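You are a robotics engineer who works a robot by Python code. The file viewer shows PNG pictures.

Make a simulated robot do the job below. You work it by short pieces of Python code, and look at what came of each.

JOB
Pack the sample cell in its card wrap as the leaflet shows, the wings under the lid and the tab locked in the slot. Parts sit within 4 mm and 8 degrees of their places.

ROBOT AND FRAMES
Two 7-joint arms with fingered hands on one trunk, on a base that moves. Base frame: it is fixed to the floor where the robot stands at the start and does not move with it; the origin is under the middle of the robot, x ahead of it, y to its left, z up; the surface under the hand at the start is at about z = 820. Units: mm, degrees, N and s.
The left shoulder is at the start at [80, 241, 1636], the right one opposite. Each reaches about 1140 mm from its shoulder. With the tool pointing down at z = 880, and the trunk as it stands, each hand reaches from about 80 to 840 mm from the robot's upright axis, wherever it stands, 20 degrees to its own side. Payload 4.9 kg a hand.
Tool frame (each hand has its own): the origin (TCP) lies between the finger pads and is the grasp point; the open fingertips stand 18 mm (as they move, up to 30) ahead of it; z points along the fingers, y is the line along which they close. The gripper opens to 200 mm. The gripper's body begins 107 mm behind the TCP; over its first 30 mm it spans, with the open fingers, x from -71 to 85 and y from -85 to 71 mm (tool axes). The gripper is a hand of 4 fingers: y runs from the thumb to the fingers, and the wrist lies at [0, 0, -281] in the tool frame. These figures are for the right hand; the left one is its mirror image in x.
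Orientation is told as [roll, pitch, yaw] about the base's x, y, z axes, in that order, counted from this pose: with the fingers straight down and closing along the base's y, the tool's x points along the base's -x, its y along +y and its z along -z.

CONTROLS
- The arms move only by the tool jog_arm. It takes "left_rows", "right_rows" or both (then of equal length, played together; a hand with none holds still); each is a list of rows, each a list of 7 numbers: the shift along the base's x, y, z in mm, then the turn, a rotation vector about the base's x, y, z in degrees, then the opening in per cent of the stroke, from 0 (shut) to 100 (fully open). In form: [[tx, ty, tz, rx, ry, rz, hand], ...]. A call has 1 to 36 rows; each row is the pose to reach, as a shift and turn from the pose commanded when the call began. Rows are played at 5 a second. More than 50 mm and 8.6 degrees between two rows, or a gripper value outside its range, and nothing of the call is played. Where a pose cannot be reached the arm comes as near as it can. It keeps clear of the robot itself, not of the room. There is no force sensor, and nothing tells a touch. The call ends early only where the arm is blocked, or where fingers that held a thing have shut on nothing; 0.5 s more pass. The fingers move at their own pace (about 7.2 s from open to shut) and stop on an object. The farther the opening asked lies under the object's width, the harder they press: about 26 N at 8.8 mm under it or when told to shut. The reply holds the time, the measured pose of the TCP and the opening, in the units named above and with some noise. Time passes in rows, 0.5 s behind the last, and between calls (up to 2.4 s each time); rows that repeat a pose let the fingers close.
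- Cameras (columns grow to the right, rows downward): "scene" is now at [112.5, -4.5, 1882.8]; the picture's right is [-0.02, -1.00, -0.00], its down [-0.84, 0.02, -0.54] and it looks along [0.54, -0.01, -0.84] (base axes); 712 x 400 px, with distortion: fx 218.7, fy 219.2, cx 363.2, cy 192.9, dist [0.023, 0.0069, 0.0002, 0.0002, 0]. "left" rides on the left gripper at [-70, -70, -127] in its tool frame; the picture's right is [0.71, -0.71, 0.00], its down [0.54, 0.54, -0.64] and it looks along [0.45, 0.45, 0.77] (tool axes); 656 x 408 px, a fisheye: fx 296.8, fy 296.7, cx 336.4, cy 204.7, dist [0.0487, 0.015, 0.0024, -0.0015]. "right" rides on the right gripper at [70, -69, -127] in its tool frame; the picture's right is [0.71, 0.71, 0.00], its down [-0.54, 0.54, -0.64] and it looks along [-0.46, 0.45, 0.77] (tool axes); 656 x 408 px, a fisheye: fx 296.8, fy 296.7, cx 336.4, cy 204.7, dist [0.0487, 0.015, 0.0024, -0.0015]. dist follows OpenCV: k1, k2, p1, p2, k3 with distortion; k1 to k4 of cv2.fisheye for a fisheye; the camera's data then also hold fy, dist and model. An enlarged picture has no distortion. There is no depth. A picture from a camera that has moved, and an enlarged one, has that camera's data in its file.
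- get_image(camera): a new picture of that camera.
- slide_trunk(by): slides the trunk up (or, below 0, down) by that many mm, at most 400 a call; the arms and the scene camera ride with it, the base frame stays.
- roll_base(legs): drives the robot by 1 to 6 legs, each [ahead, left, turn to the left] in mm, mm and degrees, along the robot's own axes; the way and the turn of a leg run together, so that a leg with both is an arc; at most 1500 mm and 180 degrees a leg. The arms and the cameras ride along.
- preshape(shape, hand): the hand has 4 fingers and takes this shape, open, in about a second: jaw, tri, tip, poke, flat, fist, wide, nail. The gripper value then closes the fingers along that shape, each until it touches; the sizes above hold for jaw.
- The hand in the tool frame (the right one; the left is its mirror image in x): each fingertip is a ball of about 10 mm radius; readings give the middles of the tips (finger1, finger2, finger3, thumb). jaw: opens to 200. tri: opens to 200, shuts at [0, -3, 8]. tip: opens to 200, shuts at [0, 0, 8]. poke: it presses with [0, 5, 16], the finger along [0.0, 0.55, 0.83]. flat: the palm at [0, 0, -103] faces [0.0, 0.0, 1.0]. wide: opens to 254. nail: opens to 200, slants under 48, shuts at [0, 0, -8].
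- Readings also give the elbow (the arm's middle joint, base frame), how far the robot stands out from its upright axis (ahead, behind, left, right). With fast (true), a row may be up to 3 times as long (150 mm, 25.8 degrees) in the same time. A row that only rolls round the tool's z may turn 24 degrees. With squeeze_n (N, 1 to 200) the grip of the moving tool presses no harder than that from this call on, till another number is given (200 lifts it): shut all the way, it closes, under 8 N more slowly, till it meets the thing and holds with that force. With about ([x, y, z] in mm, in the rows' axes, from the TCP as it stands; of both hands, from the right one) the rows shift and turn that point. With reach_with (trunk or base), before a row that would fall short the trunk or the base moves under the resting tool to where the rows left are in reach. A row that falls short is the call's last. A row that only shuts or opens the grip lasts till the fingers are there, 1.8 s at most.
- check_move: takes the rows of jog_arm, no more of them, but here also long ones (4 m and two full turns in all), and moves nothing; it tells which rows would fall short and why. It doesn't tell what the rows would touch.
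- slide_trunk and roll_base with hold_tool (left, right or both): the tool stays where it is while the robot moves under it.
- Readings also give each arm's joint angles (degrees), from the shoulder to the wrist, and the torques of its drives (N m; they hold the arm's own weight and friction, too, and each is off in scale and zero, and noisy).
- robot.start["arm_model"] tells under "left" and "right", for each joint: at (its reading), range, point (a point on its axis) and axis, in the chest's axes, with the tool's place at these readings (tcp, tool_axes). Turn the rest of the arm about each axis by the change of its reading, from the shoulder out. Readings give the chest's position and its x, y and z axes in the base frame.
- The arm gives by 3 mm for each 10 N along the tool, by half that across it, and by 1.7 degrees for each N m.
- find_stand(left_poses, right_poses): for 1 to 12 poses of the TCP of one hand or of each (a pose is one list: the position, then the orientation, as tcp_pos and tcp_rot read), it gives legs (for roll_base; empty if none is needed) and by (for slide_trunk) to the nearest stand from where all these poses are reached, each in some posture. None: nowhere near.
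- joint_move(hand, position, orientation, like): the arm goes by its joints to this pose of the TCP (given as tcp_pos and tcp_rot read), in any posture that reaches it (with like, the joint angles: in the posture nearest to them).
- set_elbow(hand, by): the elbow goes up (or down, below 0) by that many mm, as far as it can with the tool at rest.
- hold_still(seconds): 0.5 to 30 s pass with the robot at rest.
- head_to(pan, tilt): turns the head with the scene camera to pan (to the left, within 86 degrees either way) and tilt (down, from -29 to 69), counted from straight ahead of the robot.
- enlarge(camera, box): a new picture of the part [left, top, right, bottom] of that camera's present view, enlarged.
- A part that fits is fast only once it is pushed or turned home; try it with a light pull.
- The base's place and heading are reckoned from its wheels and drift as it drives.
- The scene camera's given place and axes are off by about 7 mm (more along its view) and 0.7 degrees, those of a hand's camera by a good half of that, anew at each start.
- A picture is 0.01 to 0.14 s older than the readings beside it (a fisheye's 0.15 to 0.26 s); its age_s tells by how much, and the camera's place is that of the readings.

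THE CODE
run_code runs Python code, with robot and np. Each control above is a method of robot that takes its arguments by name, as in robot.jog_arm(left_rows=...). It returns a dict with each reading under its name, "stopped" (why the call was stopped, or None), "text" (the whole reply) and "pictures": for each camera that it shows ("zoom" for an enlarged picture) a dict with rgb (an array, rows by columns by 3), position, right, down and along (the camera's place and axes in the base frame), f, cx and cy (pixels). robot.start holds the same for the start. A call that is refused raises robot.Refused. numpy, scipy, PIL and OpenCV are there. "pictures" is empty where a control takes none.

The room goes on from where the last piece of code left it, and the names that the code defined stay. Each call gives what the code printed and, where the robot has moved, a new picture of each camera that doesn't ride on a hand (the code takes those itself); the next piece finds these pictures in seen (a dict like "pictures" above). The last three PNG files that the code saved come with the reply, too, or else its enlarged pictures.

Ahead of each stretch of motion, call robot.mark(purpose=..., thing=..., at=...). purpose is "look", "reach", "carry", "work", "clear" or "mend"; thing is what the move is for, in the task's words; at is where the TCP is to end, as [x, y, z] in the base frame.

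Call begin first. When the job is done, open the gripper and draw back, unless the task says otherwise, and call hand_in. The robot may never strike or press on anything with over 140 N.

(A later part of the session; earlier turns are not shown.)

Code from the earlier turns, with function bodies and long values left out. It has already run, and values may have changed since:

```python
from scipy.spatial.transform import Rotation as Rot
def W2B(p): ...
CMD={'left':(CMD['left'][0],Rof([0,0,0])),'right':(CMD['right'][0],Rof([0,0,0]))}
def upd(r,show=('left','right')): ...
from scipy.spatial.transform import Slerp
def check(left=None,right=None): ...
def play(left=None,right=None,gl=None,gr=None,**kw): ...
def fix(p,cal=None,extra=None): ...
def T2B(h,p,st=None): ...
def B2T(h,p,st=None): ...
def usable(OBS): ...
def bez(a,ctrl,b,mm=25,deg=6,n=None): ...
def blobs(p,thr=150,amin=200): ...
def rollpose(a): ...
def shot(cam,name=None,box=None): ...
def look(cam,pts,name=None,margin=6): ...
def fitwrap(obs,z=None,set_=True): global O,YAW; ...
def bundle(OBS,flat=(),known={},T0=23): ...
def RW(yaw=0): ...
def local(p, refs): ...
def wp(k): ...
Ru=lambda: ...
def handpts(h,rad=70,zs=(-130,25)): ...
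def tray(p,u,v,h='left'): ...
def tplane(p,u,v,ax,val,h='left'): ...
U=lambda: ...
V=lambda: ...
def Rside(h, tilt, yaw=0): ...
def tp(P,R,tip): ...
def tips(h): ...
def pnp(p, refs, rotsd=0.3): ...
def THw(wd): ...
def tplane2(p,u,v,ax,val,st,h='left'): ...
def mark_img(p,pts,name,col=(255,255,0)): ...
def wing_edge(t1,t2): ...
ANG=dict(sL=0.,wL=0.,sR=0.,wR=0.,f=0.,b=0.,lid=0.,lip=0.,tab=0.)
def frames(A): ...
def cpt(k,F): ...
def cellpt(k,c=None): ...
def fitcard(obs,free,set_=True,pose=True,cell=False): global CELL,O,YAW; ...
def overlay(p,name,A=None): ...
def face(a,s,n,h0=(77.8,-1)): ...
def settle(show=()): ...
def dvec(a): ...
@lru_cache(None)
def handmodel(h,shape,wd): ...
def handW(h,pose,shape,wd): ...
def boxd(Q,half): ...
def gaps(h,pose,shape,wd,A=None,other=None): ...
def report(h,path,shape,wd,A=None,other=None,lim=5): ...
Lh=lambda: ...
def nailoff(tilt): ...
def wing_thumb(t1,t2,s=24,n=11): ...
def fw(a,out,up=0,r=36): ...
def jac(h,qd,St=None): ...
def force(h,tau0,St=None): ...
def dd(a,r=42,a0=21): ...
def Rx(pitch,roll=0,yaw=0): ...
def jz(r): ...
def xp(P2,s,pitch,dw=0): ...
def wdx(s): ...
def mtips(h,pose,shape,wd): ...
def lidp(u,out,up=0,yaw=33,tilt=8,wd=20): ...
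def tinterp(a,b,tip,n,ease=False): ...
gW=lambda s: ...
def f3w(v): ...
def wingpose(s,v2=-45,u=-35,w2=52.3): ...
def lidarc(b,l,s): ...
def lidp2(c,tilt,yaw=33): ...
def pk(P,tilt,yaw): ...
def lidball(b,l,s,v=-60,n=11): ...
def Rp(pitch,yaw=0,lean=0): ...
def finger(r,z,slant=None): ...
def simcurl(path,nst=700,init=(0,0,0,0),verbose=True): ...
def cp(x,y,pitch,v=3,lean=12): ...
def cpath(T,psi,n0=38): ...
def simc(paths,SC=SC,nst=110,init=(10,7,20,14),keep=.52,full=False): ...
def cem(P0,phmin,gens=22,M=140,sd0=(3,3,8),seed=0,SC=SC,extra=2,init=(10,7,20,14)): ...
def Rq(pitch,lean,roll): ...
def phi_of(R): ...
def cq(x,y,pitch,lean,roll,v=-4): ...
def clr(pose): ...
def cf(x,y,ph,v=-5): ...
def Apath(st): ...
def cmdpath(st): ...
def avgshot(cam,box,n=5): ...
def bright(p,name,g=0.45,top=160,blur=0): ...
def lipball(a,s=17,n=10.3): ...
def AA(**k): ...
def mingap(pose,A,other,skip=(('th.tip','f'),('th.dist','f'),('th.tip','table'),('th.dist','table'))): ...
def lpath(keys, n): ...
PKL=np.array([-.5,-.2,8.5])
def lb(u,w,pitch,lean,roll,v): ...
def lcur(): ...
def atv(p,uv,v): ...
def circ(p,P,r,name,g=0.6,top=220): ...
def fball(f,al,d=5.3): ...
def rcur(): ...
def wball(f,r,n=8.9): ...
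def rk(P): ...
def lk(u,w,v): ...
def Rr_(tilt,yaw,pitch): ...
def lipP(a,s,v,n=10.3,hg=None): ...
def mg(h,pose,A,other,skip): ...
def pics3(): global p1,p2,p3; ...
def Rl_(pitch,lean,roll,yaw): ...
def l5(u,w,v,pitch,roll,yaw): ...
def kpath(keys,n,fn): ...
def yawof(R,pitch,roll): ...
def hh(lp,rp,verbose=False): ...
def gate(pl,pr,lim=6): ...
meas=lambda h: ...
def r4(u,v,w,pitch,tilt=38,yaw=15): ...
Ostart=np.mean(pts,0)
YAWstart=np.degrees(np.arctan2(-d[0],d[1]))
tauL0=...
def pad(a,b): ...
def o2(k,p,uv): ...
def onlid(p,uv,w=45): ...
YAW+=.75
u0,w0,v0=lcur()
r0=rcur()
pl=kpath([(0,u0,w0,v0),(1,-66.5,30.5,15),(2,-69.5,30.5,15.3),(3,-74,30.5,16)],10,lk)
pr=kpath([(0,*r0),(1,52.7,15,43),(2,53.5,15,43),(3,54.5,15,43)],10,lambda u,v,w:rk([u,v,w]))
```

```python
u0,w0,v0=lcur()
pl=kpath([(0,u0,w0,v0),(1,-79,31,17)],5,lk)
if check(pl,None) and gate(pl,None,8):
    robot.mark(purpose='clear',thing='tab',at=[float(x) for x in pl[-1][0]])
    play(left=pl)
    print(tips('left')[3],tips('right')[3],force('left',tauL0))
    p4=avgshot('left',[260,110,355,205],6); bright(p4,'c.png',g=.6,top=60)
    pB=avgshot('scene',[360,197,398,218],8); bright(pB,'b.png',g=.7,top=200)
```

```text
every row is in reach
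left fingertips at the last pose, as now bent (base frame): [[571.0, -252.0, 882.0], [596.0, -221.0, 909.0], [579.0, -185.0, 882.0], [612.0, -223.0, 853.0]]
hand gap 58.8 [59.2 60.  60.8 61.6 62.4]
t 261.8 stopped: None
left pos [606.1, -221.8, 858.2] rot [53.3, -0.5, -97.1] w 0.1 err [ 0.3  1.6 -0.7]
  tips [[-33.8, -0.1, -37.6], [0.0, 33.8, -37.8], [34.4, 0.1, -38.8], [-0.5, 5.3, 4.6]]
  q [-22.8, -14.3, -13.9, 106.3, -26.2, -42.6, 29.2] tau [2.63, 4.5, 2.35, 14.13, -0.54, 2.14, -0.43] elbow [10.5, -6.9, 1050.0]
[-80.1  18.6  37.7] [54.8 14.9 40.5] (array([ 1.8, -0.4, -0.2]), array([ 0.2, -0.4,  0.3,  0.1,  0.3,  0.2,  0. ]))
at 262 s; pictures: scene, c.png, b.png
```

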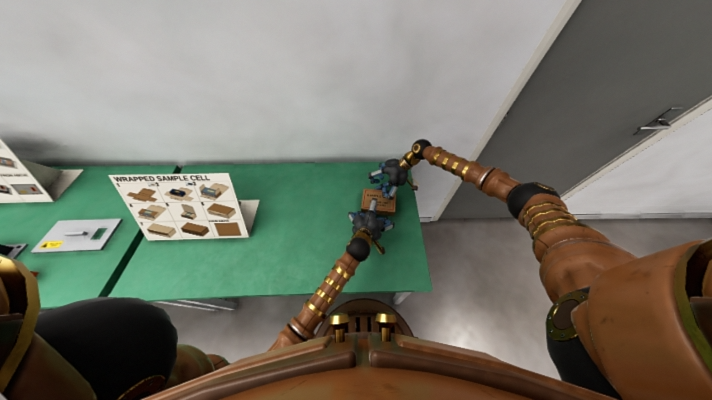

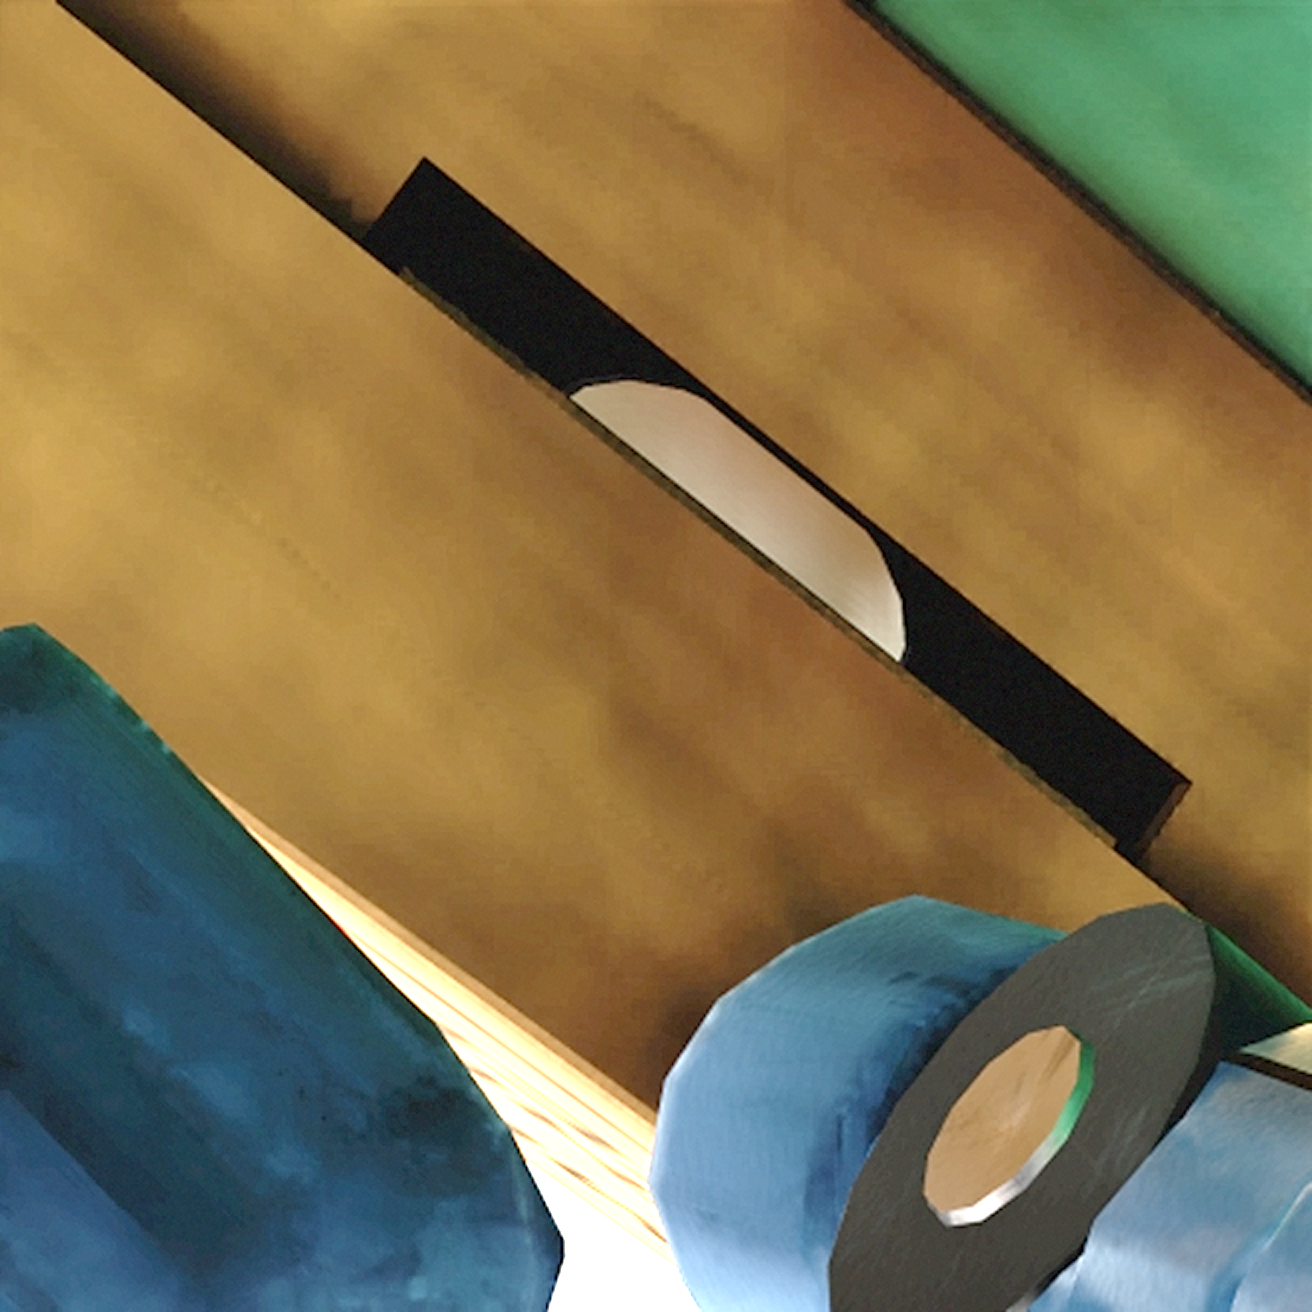

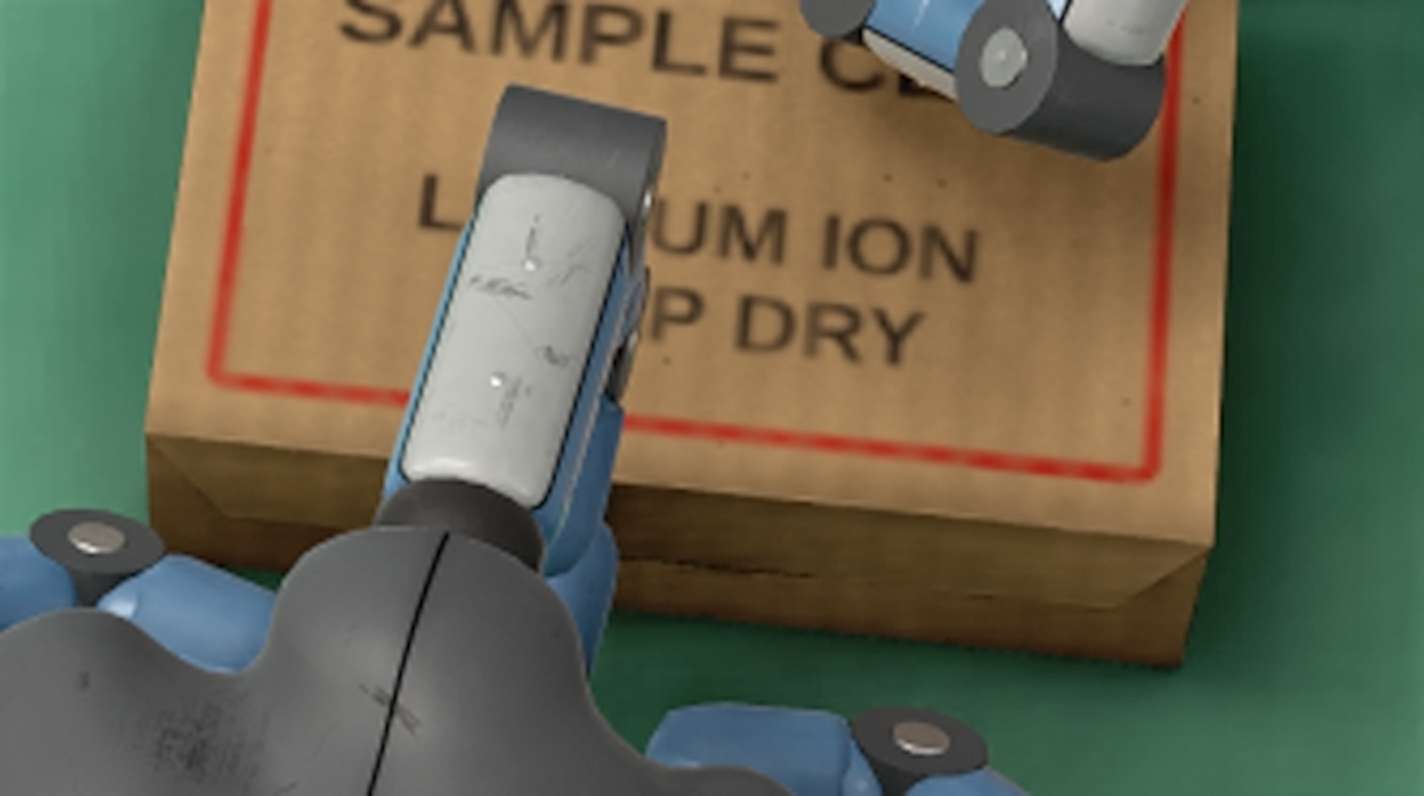

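```python
O=W2B([-10.3,.3,0]); ANG.update(f=88,b=89.5,lid=90,lip=92,tab=90)
r0=rcur(); print(r0)
pr=kpath([(0,*r0),(1,r0[0]+9,13,50),(2,r0[0]+8,-5,90),(3,50,-60,130),(4,20,-120,155)],12,lambda u,v,w:rk([u,v,w]))
report('right',pr,'poke',20,lim=10)
if check(None,pr) and gate(None,pr,8):
    robot.mark(purpose='clear',thing='card wrap',at=[float(x) for x in pr[-1][0]])
    play(right=pr)
    print(tips('left')[3],tips('right')[3],force('left',tauL0))
    p1=avgshot('scene',[330,175,430,235],3); bright(p1,'a.png',g=0.7,top=230)
    p4=avgshot('left',[260,110,355,205],6); bright(p4,'c.png',g=.6,top=60)
    p2=shot('right'); bright(p2,'b.png',g=.6,top=220)
```

```text
[64.8 14.7 43. ]
right th.tip-b 5.2@0; th.tip-lid 6.2@0; th.dist-b 6.5@0; th.dist-lid 7.4@0; th.tip-cell 9.1@0
every row is in reach
right fingertips at the last pose, as now bent (base frame): [[682.0, -396.0, 1013.0], [706.0, -359.0, 1034.0], [747.0, -376.0, 1014.0], [706.0, -360.0, 976.0]]
hand gap 62.8 [ 64.2  67.   68.8  70.2  73.8  79.9  87.2  95.9 107.4 115.2 122.2 131.8]
t 264.7 stopped: None
right pos [706.9, -366.0, 981.7] rot [36.1, 0.0, 17.7] w 0.1 err [-1.8 -2.5  1. ]
  tips [[34.1, 0.4, -37.9], [0.7, 34.5, -39.4], [-34.5, -0.1, -39.0], [-0.2, -0.1, 8.2]]
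  q [62.1, 63.9, -100.8, 92.2, 97.8, -67.3, -73.0] tau [0.67, 23.32, 13.37, 3.54, 1.25, 0.47, 0.06] elbow [436.8, -778.7, 1292.5]
[-70.8  18.2  31.5] [  19.  -122.6  153. ] (array([0.9, 0.4, 0.6]), array([ 0.2, -0.5,  0.4,  0.2,  0.5,  0.2, -0. ]))
at 265 s; pictures: scene, a.png, c.png, b.png
```

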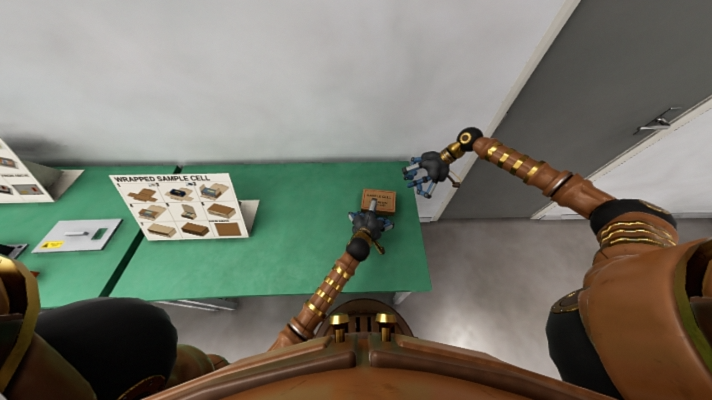

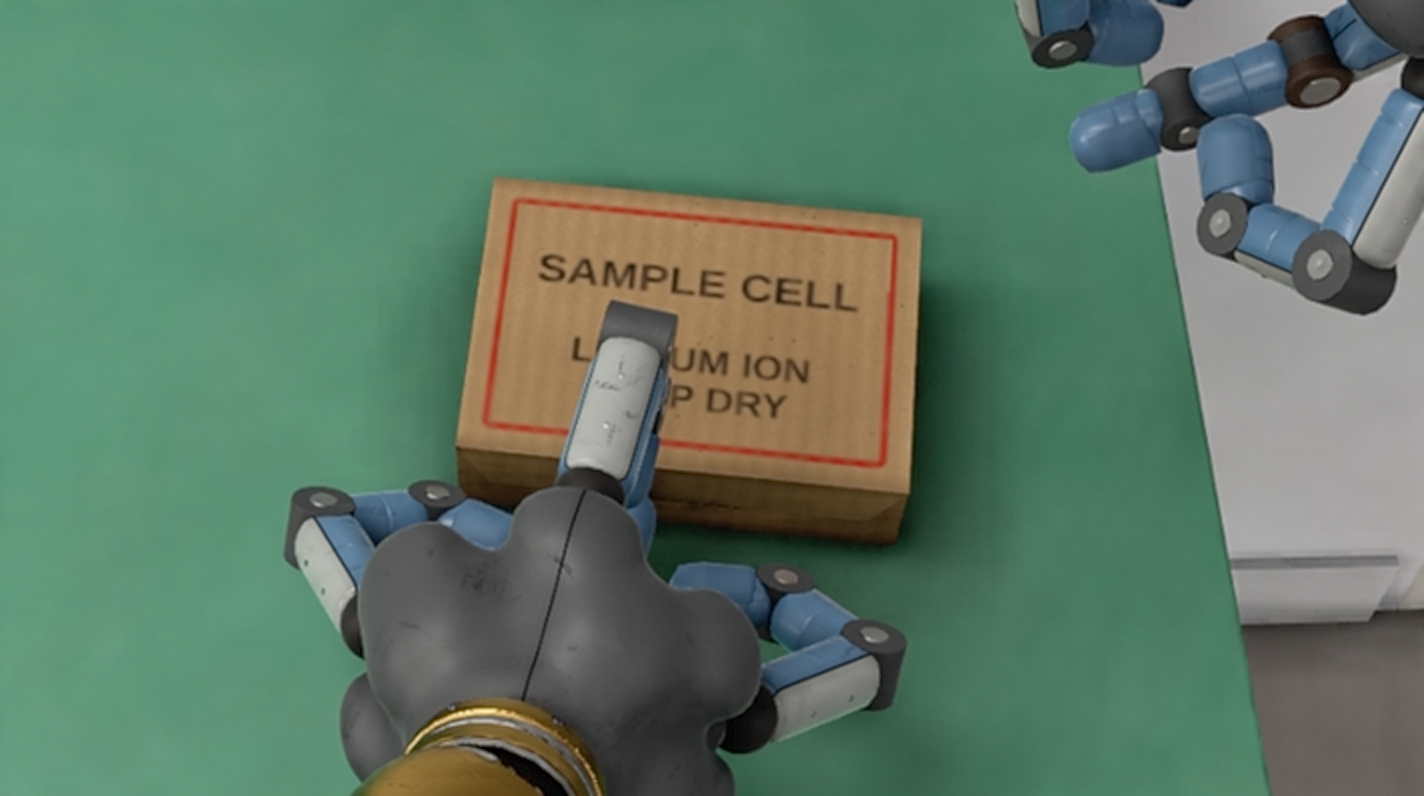

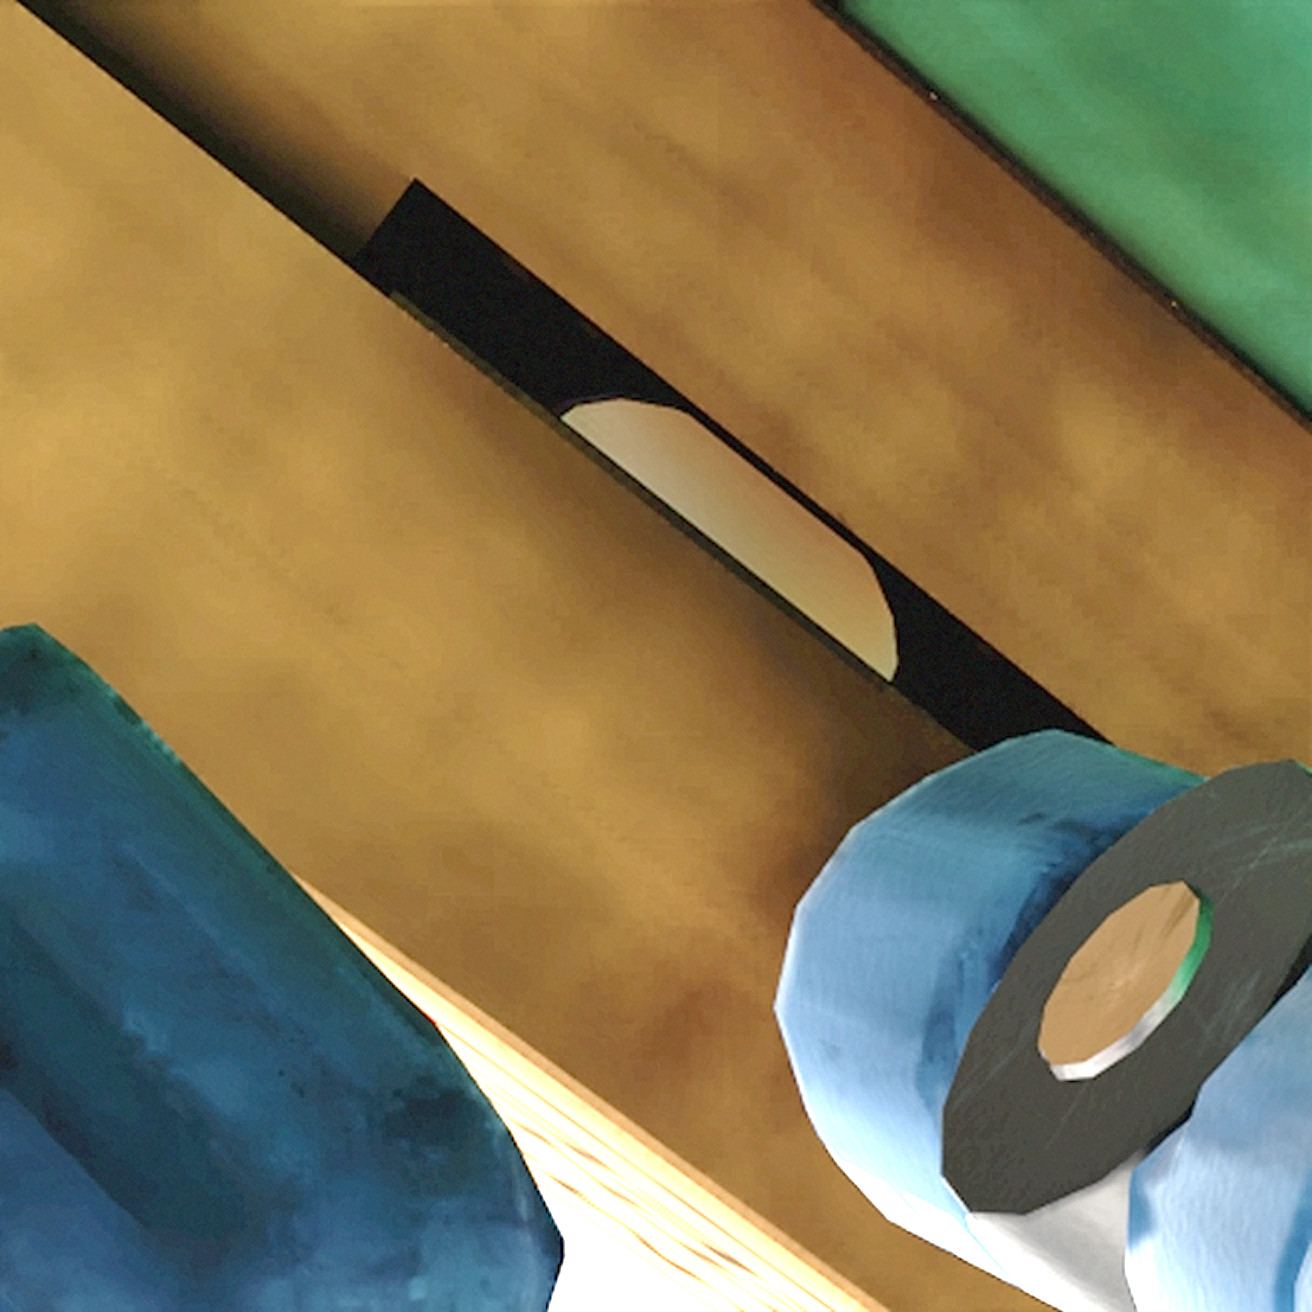

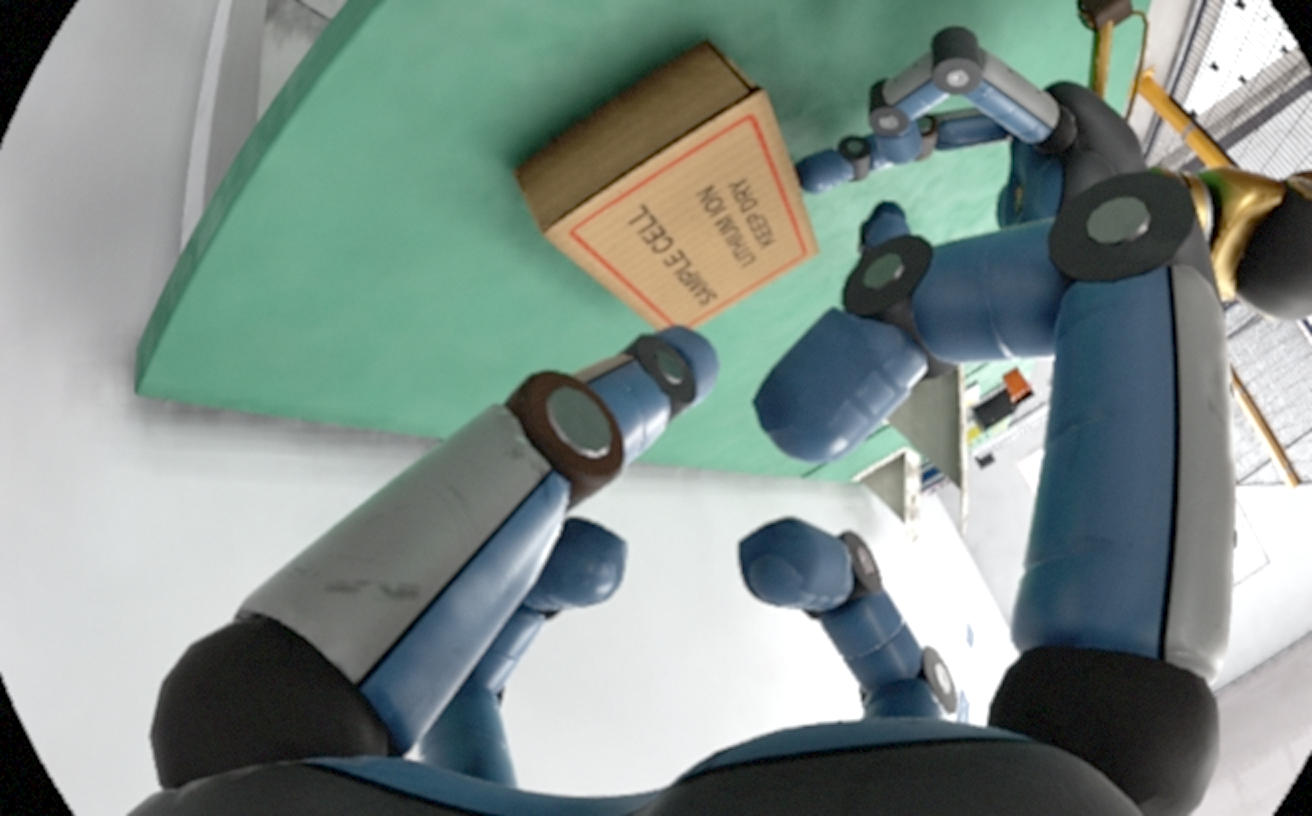

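```python
u0,w0,v0=lcur(); Ra=CMD['left'][1]; Rb=Rl_(35,5,-5,5); sl_=Slerp([0,1],Rot.from_matrix([Ra,Rb]))
pl=kpath([(0,u0-1.5,v0,w0+.7,0),(1,-92,30,50,.05),(2,-115,95,115,.45),(3,-125,170,180,.9),(3.5,-125,190,195,1)],10,lambda u,v,w,t:tp([u,v,w],sl_(np.clip(t,0,1)).as_matrix(),PKL))
report('left',pl,'poke',20,lim=8); report('left',pl[-1:],'jaw',200,lim=20); report('right',[CMD['right']],'jaw',200,other=('left',pl[-1],'jaw',200),lim=20)
if check(pl,None) and gate(pl,None,8):
    robot.mark(purpose='clear',thing='card wrap',at=[float(x) for x in pl[-1][0]])
    play(left=pl)
    p1=avgshot('scene',[348,183,408,219],6); bright(p1,'a.png',g=0.6,top=200)
    p2=avgshot('right',[250,10,420,180],4); bright(p2,'b.png',g=.5,top=220)
    p3=shot('left'); bright(p3,'c.png',g=.6,top=220)
```

```text
left 
left 
right 
every row is in reach
left fingertips at the last pose, as now bent (base frame): [[527.0, -85.0, 1057.0], [554.0, -49.0, 1075.0], [524.0, -18.0, 1055.0], [553.0, -52.0, 1017.0]]
hand gap 137.5 [139.5 143.8 149.1 157.3 172.2 189.9 200.6 210.7 220.5 228.8]
t 267.0 stopped: None
left pos [547.1, -51.8, 1025.6] rot [35.4, -2.3, -87.4] w 0.1 err [-0.8  0.8  1.6]
  tips [[-33.8, -0.1, -37.6], [0.0, 33.8, -37.8], [34.4, 0.1, -38.8], [-0.5, 0.1, 7.6]]
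  q [-17.4, -13.1, 0.8, 138.3, -3.4, -89.7, 9.1] tau [1.9, 4.13, 3.02, 12.62, 0.15, 1.53, -0.47] elbow [20.6, -3.9, 1052.1]
at 267 s; pictures: scene, a.png, b.png, c.png
```

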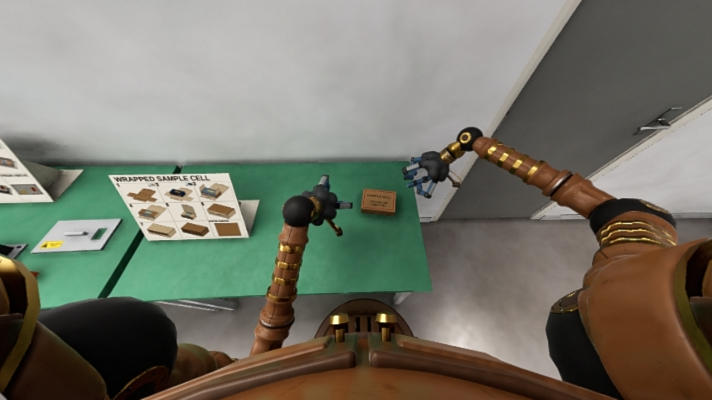

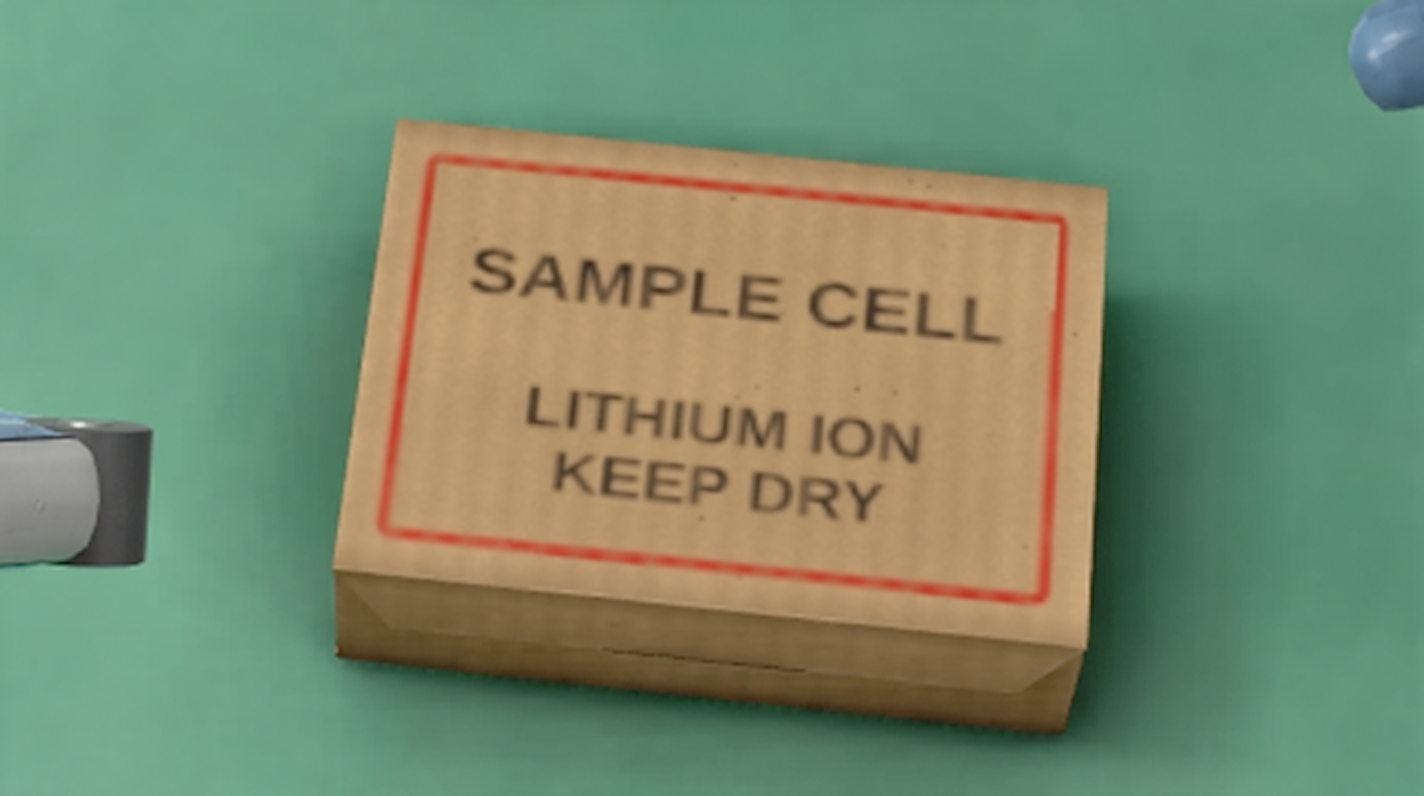

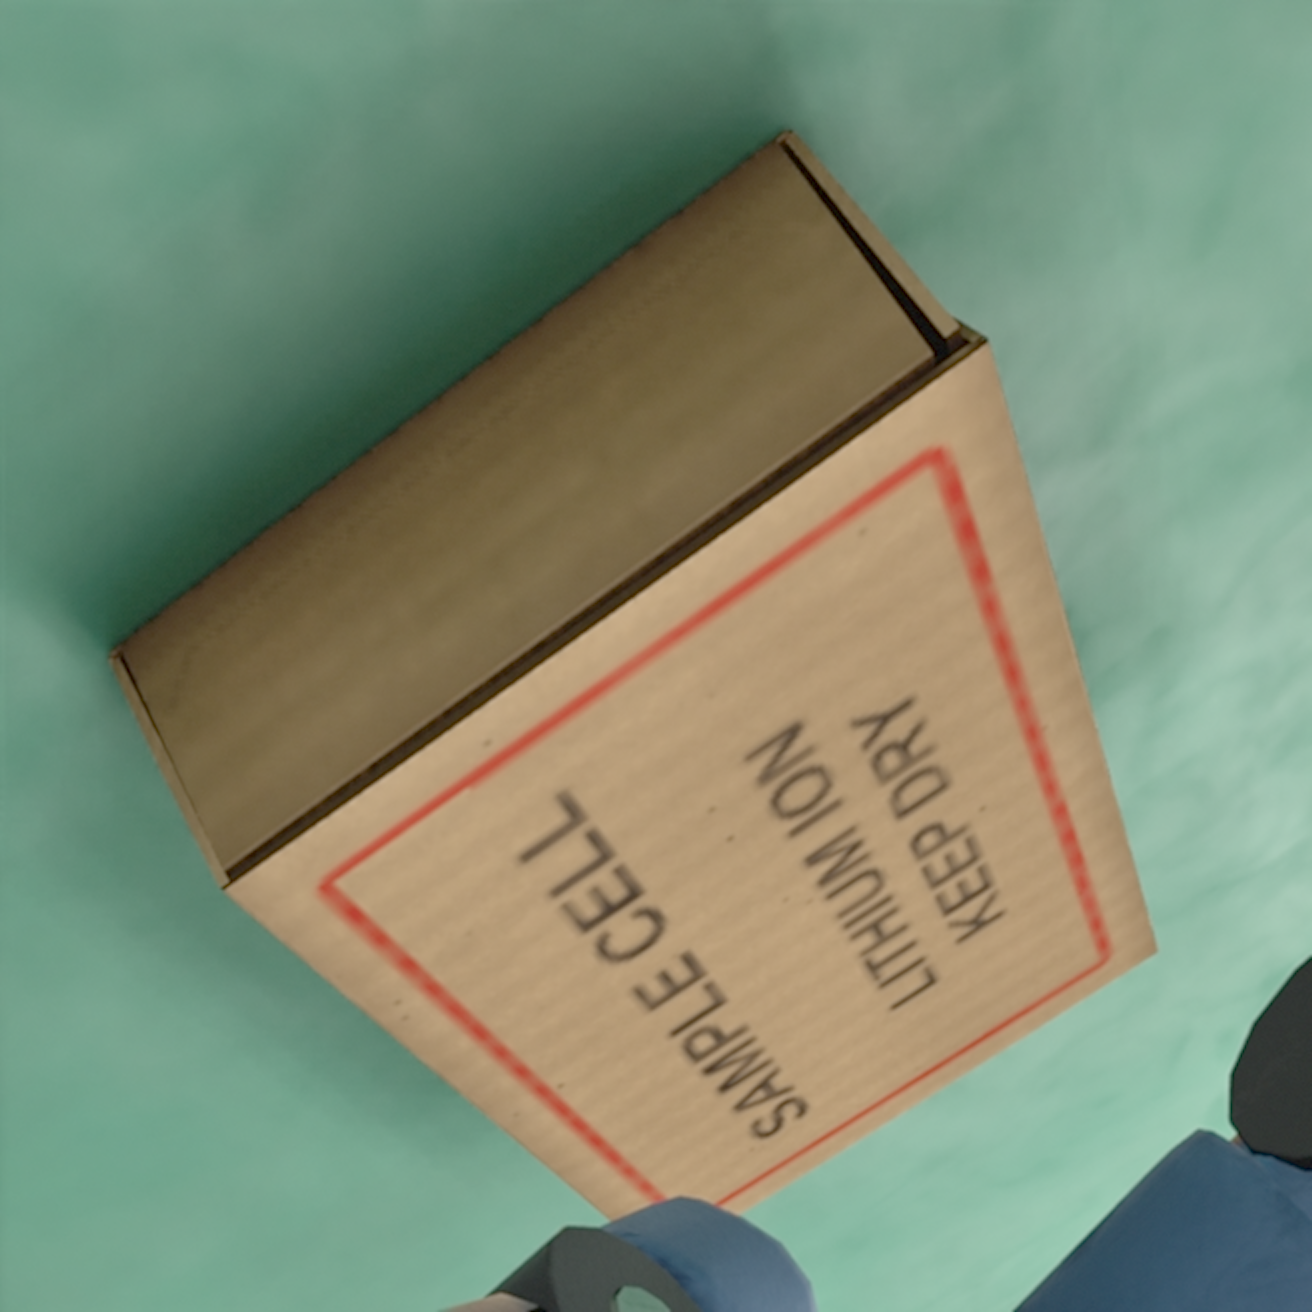

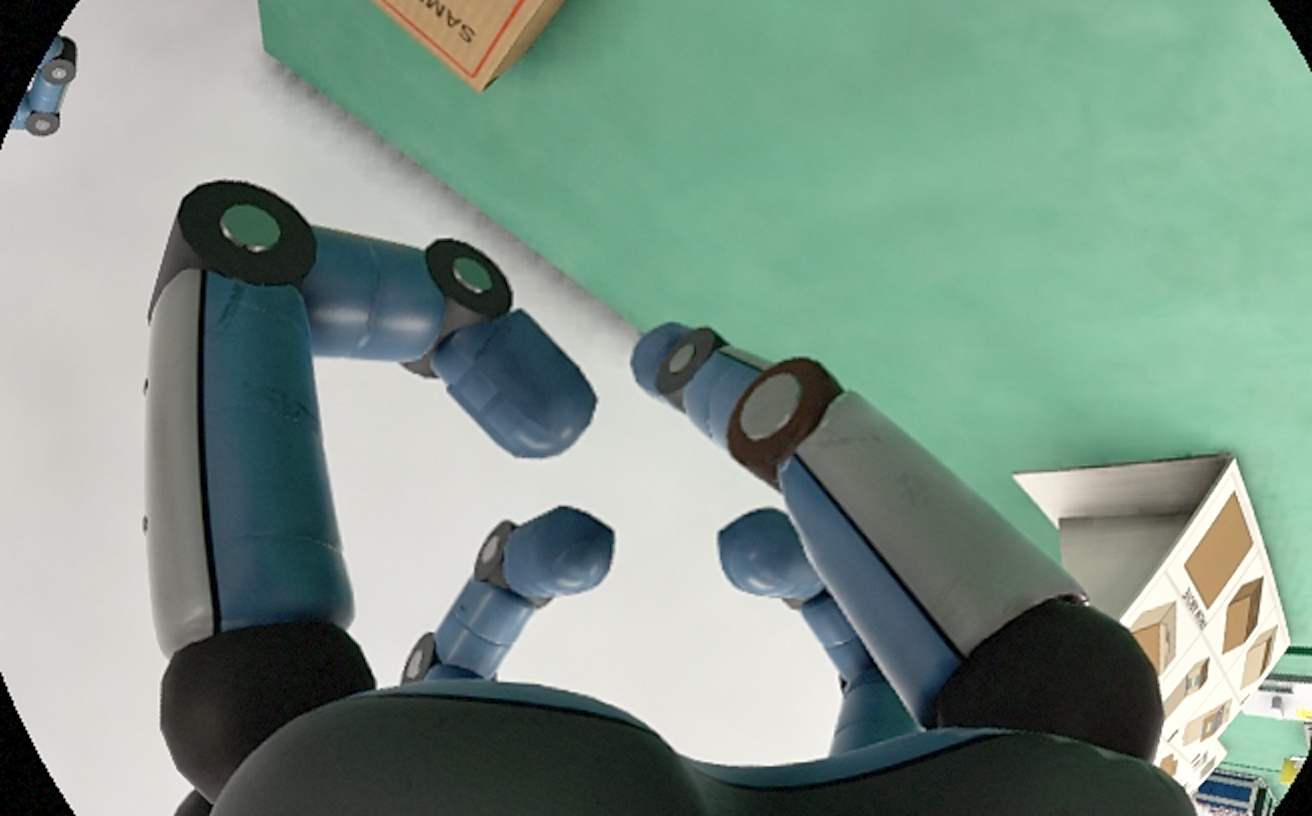

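```python
obs=[('backL-',p1,(398,120)),('backR-',p1,(1108,187)),('lidL-',p1,(334,569)),('lidR-',p1,(1086,649)),('lipL-',p1,(389,628)),('lipR-',p1,(1017,692)),('bFL-',p1,(337,656)),('bFR-',p1,(1064,733)),
('bFR.',p2,(787,137)),('bBR.',p2,(116,658)),('backR.',p2,(224,885)),('lidR.',p2,(982,340)),('fR.',p2,(954,333)),('lidL-',p2,(1157,950)),('sRf.',p2,(936,357)),('sRb.',p2,(228,873))]
fitcard(obs,['f','b','lid','lip','sR'],set_=True)
print(O,YAW,'from start',np.linalg.norm(O[:2]-Ostart[:2]),YAW-YAWstart)
for h in ('right','left'):
    robot.mark(purpose='clear',thing='card wrap',at=[float(x) for x in CMD[h][0]])
    r=robot.preshape(shape='jaw',hand=h); upd(r,[h])
r=robot.hold_still(seconds=4); upd(r,[])
pE=avgshot('scene',[348,183,408,219],6); bright(pE,'a.png',g=0.6,top=200)
p2=avgshot('right',[250,10,420,180],4); bright(p2,'b.png',g=.5,top=220)
```

```text
pose d [ 0.5 -1.3  0.1] cell [ 3.6  0.2 -0.3] {'f': (86.4, 0.5), 'b': (89.6, 0.3), 'lid': (90.9, 0.3), 'lip': (93.8, 1.0), 'sR': (93.1, 0.5)} cam shifts {('scene', 267.0): array([-0.2,  0.1, -0.3]), ('right', 267.0): array([ 1.3, -0.7,  0.9])} worst bBR. 4.0
[ 683.7 -240.7  822. ] 1.7252371444742487 from start 28.442518462219915 -8.15572604958207
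t 267.9 stopped: None
right pos [707.2, -365.7, 981.5] rot [36.2, 0.1, 17.8] w 184.6 err [-1.5 -2.2  0.8]
  tips [[102.2, 0.3, 9.4], [0.2, 102.8, 9.5], [-102.6, 0.2, 9.6], [-0.2, -105.6, 8.9]]
  q [62.0, 64.0, -100.8, 92.1, 97.9, -67.5, -73.1] tau [0.36, 23.32, 12.8, 3.57, 1.16, 0.51, 0.05] elbow [440.4, -778.7, 1293.6]
t 269.1 stopped: None
left pos [547.2, -52.2, 1025.4] rot [35.2, -2.2, -87.4] w 188.0 err [-0.7  0.4  1.4]
  tips [[-103.8, -0.5, 9.1], [0.1, 104.7, 9.0], [105.3, 0.2, 9.2], [0.4, -108.9, 9.5]]
  q [-17.5, -13.0, 0.7, 138.2, -3.6, -89.8, 9.2] tau [2.23, 4.01, 3.97, 12.24, 0.11, 1.67, -0.53] elbow [21.0, -2.1, 1048.6]
t 273.3 stopped: None
at 273 s; pictures: scene, a.png, b.png
```

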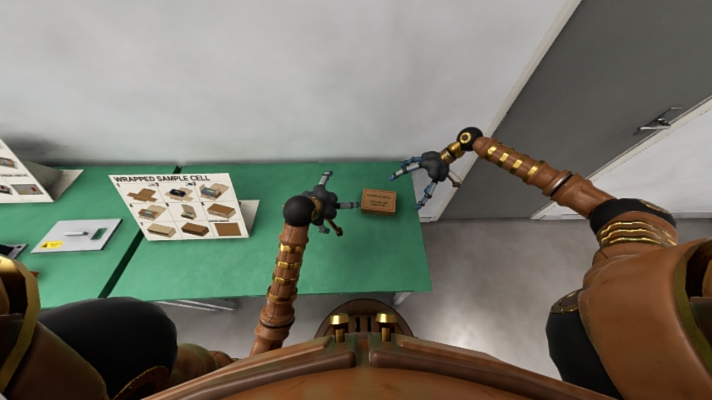

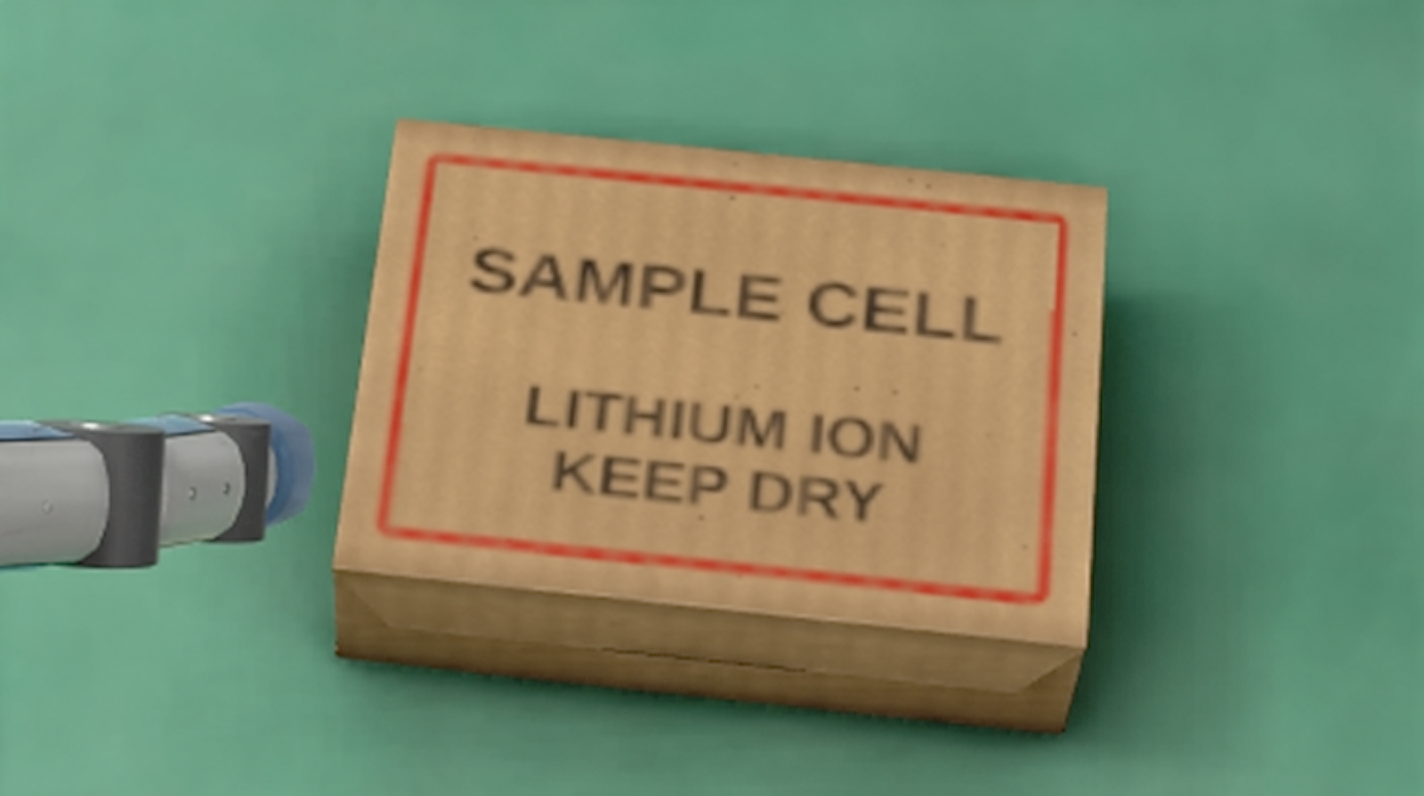

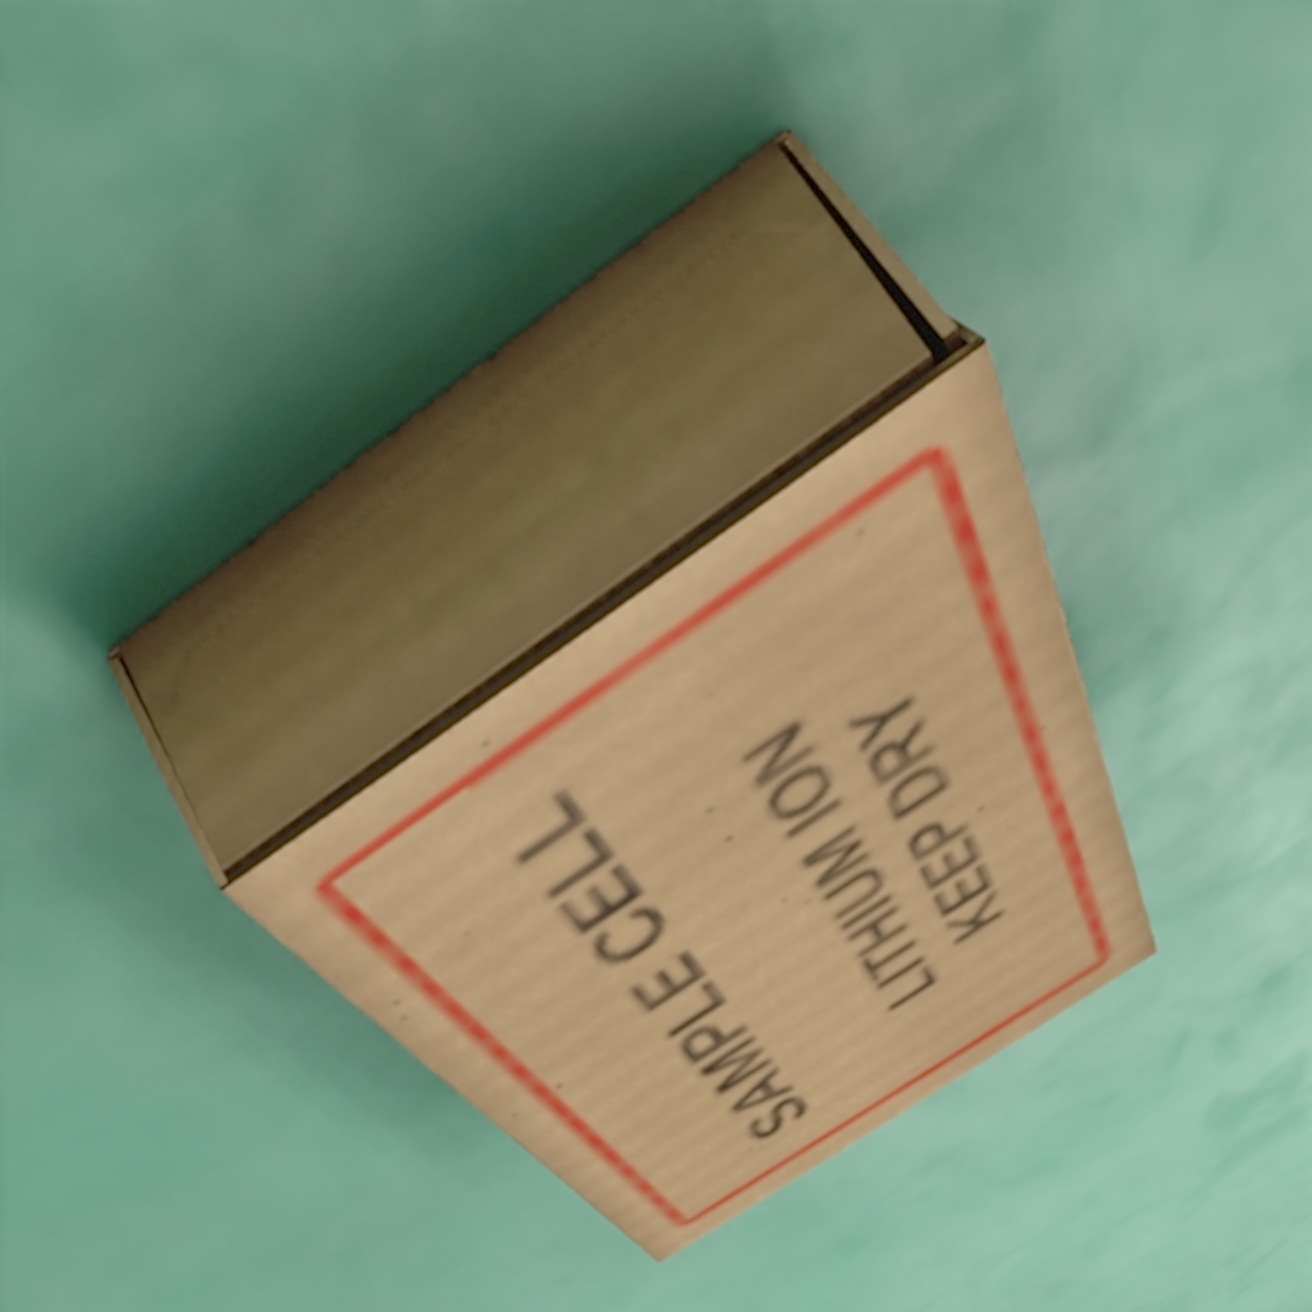

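Request:
hand_in()

```text
Handed in.
```

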